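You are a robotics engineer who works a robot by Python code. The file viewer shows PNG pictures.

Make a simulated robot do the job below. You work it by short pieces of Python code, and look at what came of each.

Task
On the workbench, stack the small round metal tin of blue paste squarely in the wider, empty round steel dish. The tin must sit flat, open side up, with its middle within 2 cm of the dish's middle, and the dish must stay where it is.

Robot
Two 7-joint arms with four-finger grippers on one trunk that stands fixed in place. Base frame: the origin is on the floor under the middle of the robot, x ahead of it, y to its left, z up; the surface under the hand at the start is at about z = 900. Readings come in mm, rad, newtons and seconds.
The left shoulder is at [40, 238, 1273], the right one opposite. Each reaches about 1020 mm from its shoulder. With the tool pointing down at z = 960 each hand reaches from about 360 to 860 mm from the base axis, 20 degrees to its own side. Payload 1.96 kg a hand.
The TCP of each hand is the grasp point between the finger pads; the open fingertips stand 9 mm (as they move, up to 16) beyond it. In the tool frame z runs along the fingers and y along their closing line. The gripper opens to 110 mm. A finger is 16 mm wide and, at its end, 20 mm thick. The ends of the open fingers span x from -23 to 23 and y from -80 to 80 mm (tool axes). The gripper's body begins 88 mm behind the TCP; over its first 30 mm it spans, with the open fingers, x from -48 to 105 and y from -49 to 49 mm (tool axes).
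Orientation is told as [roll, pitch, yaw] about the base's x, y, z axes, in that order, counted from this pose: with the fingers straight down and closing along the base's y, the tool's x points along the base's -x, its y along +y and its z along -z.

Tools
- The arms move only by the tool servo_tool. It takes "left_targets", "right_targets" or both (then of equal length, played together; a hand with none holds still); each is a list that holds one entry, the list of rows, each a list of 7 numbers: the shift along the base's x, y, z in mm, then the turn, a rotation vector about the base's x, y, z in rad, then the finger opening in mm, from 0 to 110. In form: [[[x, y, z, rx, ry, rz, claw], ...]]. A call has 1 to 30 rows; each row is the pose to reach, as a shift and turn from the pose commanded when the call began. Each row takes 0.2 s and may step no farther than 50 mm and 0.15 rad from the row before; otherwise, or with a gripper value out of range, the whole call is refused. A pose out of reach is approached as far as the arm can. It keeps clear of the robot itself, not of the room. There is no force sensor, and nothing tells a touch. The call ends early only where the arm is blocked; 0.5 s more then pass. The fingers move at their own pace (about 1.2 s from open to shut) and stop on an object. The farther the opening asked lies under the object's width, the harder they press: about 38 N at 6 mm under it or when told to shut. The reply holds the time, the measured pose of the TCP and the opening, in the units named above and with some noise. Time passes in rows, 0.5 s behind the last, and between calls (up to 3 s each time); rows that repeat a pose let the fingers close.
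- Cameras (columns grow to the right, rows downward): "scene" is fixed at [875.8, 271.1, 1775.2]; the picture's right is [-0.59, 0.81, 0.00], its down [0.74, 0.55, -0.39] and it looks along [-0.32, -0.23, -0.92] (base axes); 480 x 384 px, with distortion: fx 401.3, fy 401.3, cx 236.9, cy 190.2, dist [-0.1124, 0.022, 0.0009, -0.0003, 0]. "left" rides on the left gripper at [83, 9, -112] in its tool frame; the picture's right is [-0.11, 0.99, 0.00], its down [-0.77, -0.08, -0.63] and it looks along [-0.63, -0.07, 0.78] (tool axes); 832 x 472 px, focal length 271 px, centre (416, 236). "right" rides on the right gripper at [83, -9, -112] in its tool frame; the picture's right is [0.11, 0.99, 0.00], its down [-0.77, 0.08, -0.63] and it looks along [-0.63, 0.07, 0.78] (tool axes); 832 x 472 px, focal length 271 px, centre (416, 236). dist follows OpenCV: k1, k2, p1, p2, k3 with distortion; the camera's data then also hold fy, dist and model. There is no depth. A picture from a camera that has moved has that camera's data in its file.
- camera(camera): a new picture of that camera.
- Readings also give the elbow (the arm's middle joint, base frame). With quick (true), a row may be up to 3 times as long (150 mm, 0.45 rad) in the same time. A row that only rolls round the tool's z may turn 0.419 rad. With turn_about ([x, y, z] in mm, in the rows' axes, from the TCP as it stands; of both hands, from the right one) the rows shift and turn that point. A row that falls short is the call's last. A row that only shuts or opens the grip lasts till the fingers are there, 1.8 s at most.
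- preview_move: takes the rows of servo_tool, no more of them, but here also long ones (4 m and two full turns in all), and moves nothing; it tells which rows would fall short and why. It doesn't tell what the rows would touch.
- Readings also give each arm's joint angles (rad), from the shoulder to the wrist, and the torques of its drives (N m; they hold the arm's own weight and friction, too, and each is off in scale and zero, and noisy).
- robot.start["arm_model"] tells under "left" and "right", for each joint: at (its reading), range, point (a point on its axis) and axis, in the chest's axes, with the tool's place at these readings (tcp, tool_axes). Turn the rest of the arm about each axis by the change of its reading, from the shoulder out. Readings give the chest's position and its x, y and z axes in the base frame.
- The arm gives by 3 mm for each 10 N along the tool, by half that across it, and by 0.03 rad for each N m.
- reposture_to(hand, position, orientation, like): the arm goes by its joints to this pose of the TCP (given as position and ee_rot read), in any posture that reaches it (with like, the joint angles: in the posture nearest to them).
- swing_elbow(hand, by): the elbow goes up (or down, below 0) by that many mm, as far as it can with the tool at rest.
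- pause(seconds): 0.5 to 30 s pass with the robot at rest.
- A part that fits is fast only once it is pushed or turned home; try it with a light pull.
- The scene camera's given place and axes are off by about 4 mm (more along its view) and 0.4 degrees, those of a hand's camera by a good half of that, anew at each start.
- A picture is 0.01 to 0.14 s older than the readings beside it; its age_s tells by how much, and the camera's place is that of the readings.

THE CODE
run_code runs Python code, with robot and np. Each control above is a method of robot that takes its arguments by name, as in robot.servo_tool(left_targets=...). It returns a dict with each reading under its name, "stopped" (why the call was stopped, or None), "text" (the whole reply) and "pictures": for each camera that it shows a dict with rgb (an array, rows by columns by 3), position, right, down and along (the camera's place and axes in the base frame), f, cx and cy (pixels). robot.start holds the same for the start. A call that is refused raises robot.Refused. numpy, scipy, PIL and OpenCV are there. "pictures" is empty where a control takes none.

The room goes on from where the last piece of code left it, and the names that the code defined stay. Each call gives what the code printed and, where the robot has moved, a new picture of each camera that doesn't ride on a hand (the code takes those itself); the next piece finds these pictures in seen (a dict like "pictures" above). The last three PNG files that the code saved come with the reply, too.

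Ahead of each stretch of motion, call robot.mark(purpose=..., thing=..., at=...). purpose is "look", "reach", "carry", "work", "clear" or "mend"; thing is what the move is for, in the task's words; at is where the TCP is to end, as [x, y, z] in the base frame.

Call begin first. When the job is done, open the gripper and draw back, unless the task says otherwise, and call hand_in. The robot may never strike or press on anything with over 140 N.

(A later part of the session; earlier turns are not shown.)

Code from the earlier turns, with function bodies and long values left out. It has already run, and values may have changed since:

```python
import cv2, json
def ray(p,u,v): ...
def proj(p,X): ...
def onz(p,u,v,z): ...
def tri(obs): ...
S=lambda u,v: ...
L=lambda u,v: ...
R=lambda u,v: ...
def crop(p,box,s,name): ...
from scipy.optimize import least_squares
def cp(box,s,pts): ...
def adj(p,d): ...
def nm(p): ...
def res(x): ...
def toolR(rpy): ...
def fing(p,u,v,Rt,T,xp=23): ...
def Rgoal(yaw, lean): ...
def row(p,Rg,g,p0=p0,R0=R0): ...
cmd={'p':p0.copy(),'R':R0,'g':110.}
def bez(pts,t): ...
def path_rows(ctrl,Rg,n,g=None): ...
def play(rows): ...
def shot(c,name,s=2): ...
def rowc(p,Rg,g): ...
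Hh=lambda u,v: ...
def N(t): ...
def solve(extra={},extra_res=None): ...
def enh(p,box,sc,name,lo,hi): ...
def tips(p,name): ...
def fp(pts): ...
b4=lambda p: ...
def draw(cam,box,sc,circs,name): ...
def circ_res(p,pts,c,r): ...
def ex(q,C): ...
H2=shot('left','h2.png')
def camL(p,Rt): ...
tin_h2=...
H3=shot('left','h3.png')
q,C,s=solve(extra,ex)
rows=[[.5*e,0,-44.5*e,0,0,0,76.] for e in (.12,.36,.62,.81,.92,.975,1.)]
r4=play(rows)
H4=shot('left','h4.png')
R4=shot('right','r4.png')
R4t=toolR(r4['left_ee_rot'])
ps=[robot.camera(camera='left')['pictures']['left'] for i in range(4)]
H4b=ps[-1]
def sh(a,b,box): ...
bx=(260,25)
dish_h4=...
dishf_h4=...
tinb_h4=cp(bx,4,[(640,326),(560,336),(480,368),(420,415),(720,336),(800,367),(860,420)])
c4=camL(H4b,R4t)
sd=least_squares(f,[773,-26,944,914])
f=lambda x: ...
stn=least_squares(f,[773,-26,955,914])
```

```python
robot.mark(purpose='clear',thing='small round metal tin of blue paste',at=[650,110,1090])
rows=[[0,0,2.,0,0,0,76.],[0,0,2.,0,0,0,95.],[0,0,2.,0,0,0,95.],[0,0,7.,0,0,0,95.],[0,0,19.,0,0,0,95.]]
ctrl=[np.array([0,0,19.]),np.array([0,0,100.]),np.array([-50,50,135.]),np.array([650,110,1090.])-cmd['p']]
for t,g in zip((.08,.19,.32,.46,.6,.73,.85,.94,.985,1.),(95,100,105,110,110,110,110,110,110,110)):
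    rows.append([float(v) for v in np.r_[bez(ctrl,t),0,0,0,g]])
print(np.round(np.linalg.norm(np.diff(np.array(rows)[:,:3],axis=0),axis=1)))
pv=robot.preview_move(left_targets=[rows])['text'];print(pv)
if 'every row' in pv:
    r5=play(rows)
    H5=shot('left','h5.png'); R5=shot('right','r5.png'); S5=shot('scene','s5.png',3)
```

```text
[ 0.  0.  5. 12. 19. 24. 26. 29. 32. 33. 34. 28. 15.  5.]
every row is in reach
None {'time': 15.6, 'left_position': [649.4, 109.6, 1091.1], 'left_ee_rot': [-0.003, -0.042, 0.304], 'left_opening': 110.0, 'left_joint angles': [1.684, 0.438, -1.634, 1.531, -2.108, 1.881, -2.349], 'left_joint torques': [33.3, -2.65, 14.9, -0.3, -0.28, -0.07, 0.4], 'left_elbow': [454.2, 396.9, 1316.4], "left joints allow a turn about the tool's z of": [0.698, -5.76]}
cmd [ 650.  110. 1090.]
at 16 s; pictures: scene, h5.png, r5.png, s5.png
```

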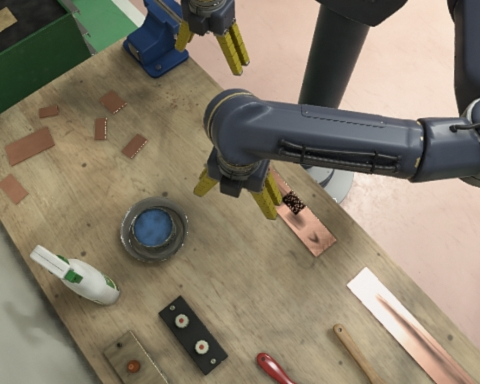

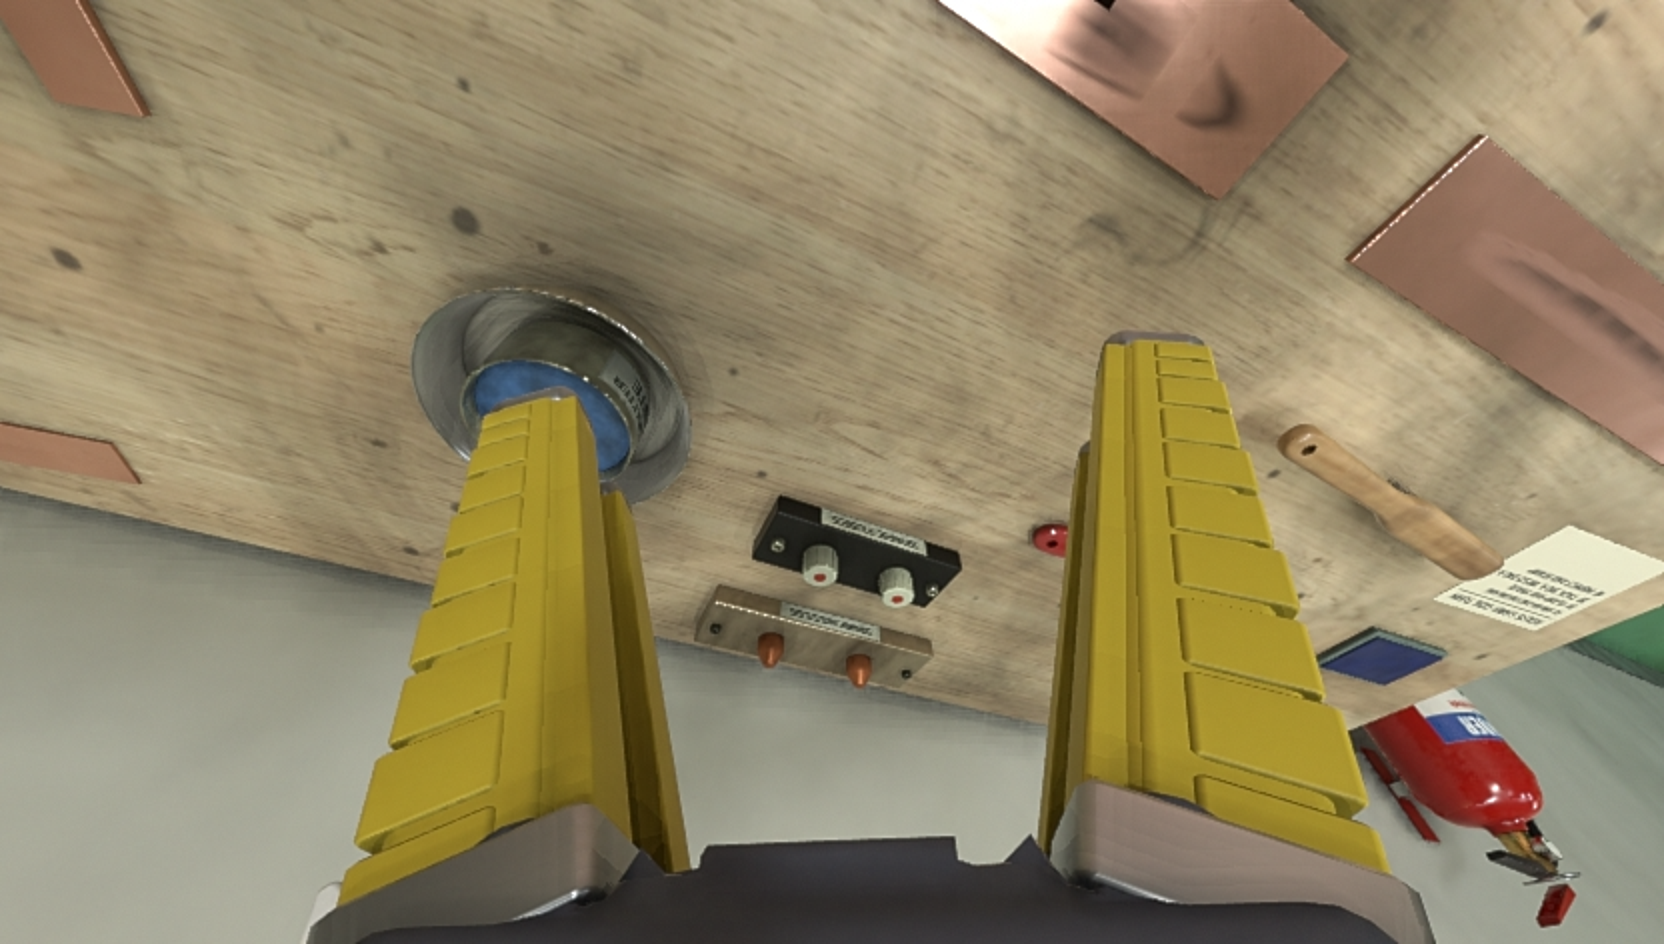

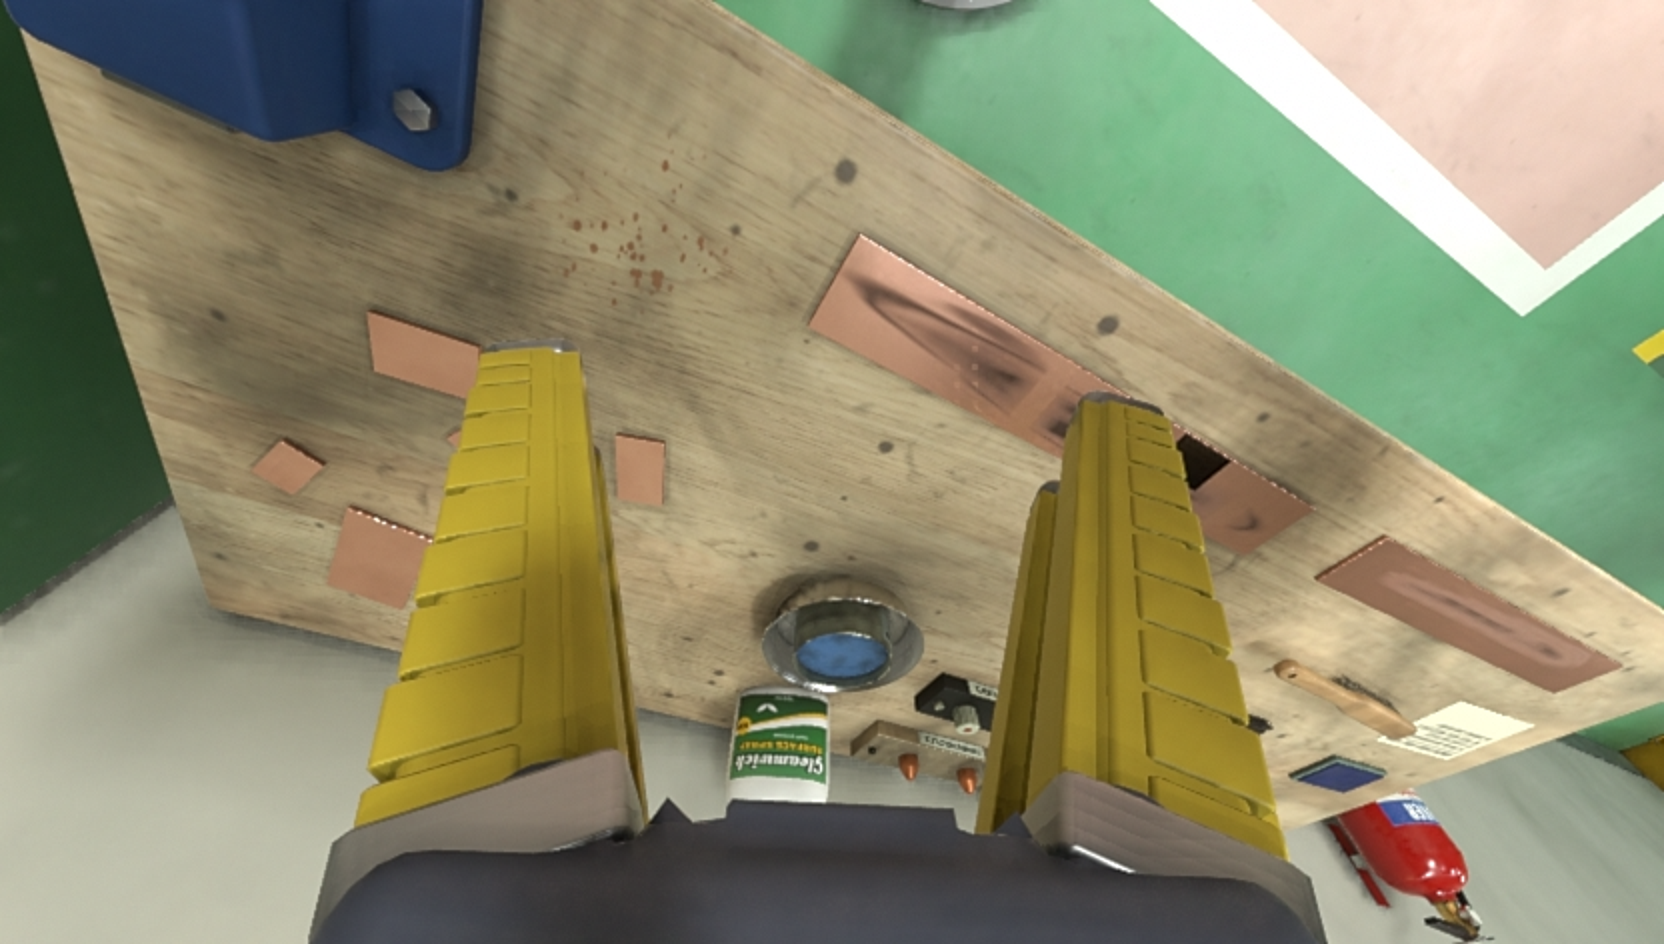

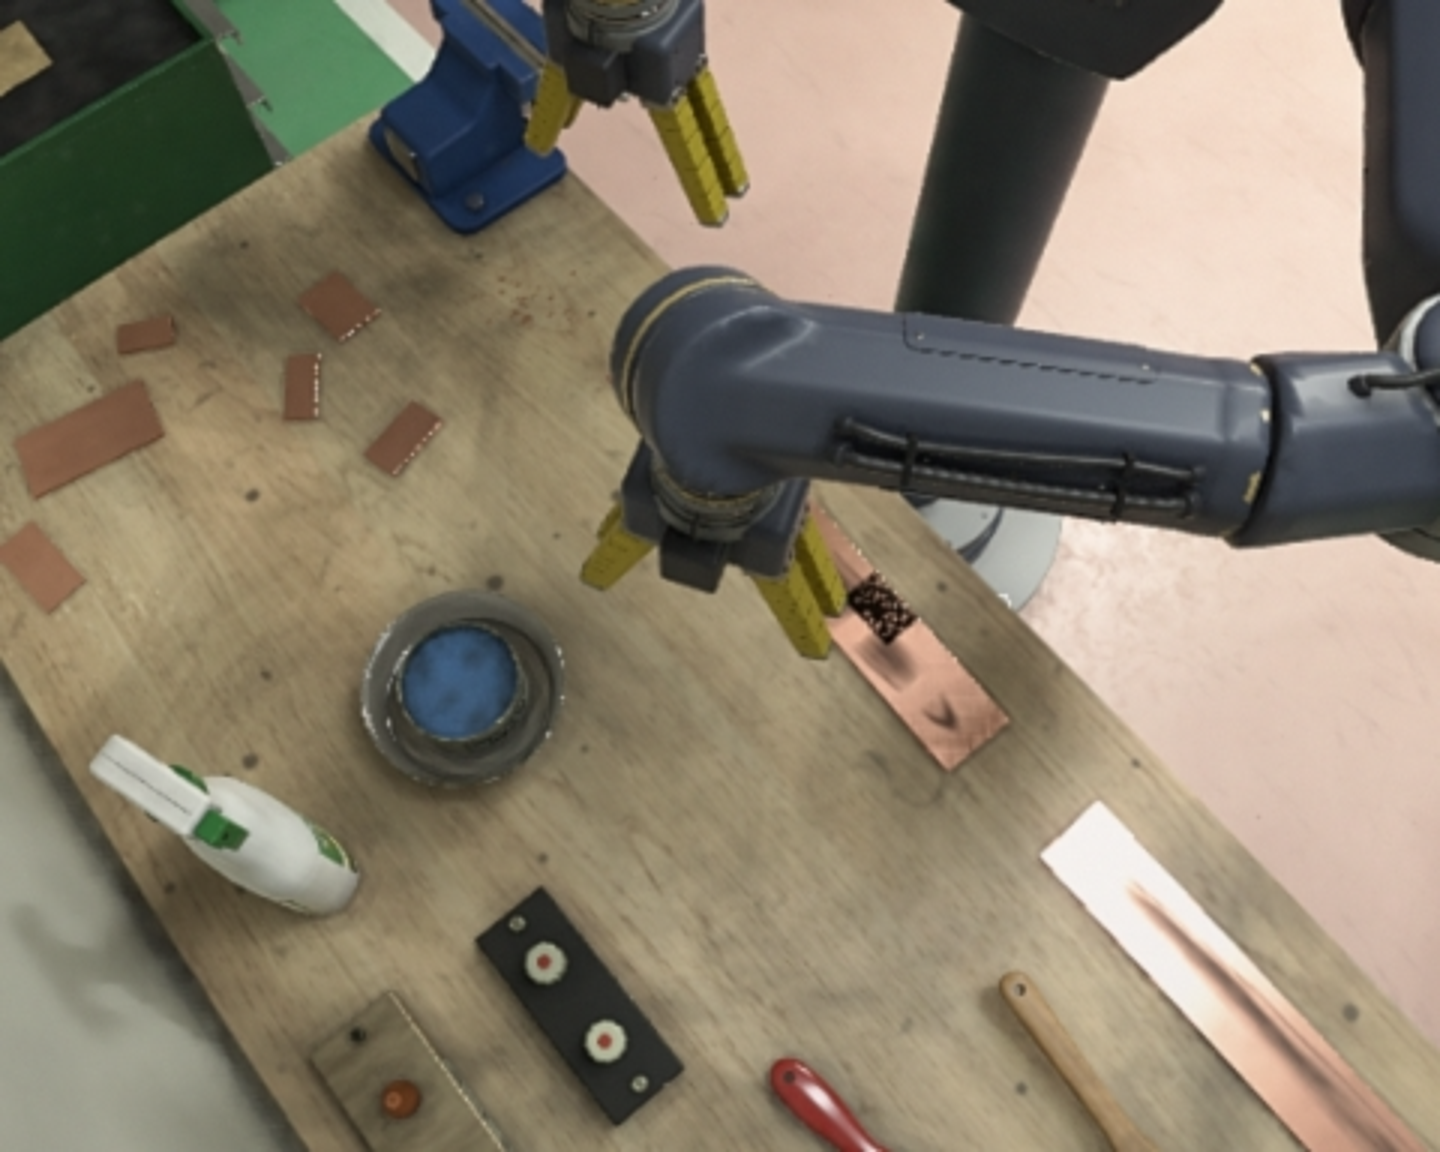

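```python
d=q['dish'];cs=[(d[:3],d[3],(255,0,0)),([d[0],d[1],955.6],44.6,(0,255,0))]
draw(adj(S5,q['scene']),(110,185,200,275),10,cs,'a.png');draw(adj(R5,q['right']),(370,275,475,360),10,cs,'b.png')
draw(camL(H5,toolR(r5['left_ee_rot'])),(195,130,360,265),6,cs,'c.png')
```

```text
at 16 s; pictures: a.png, b.png, c.png
```

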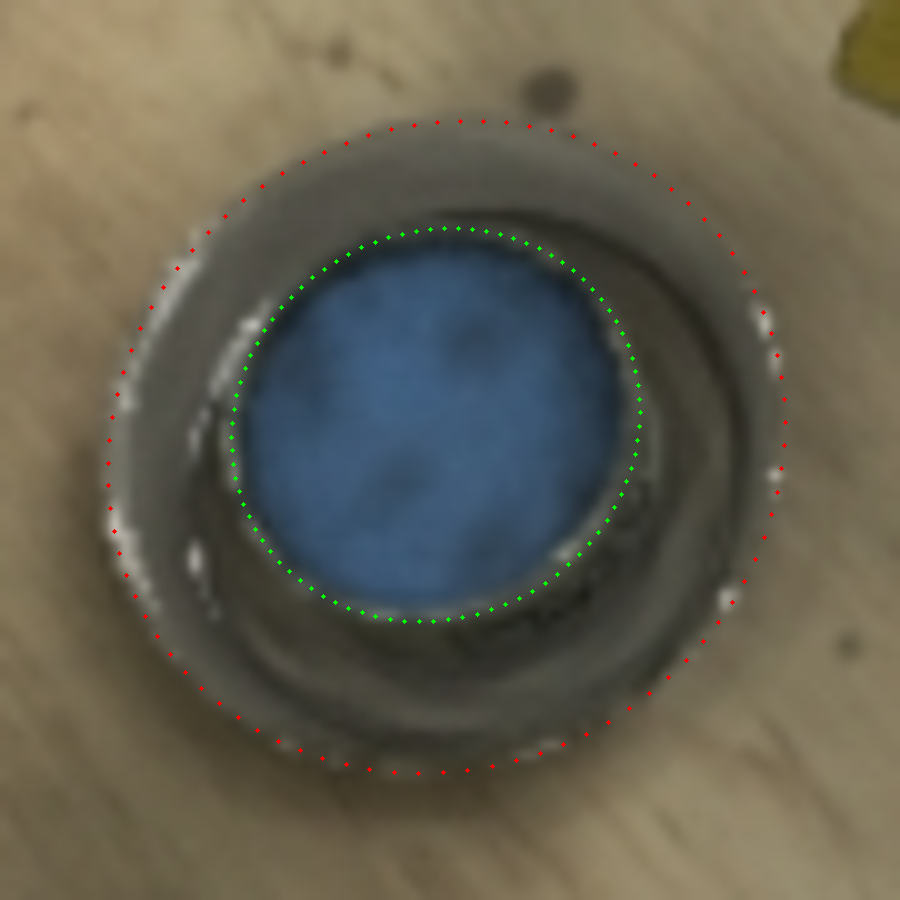

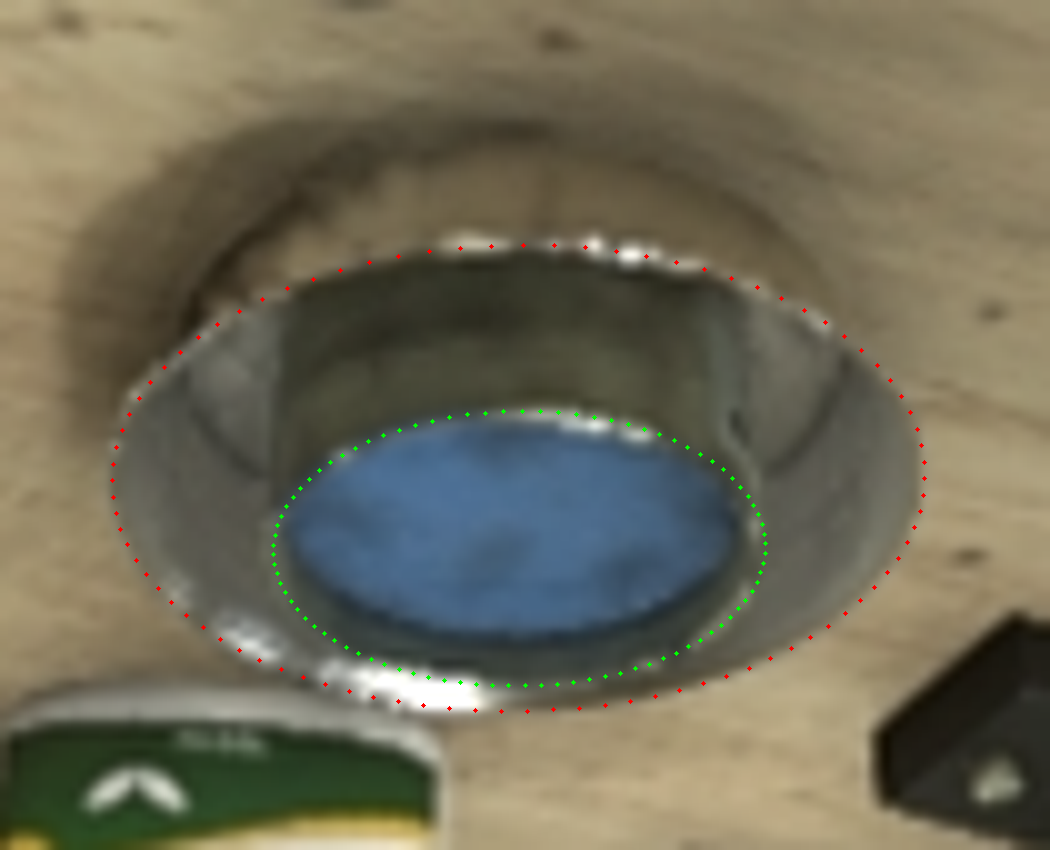

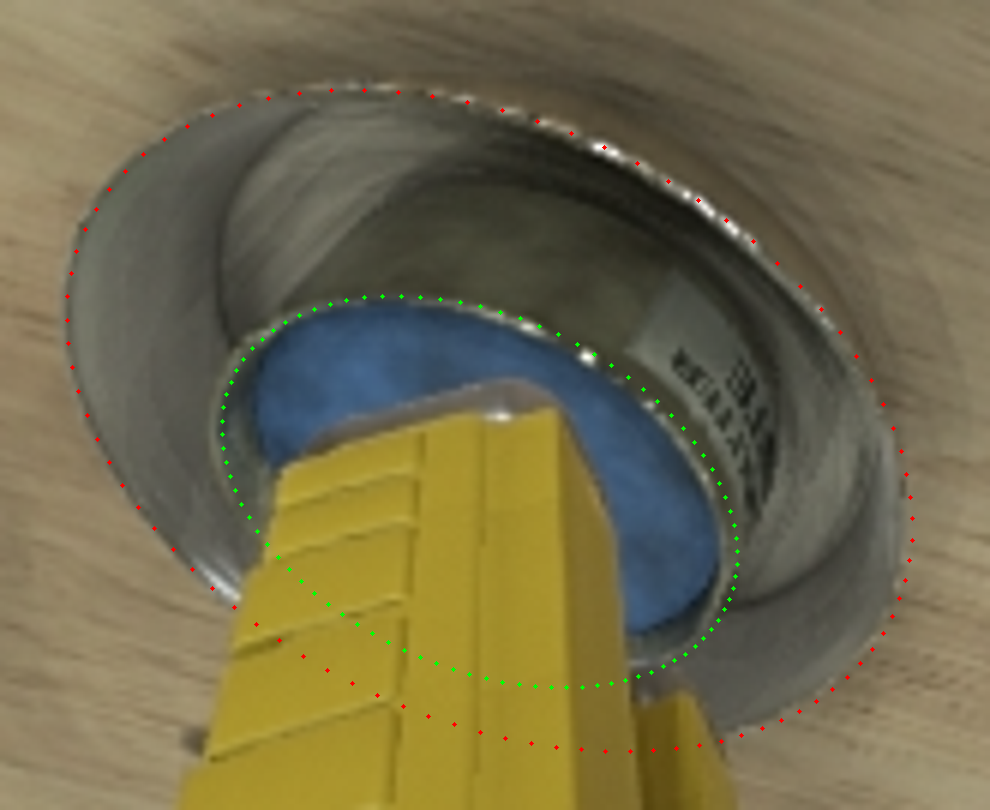

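Request:
hand_in()

```text
Handed in.
```

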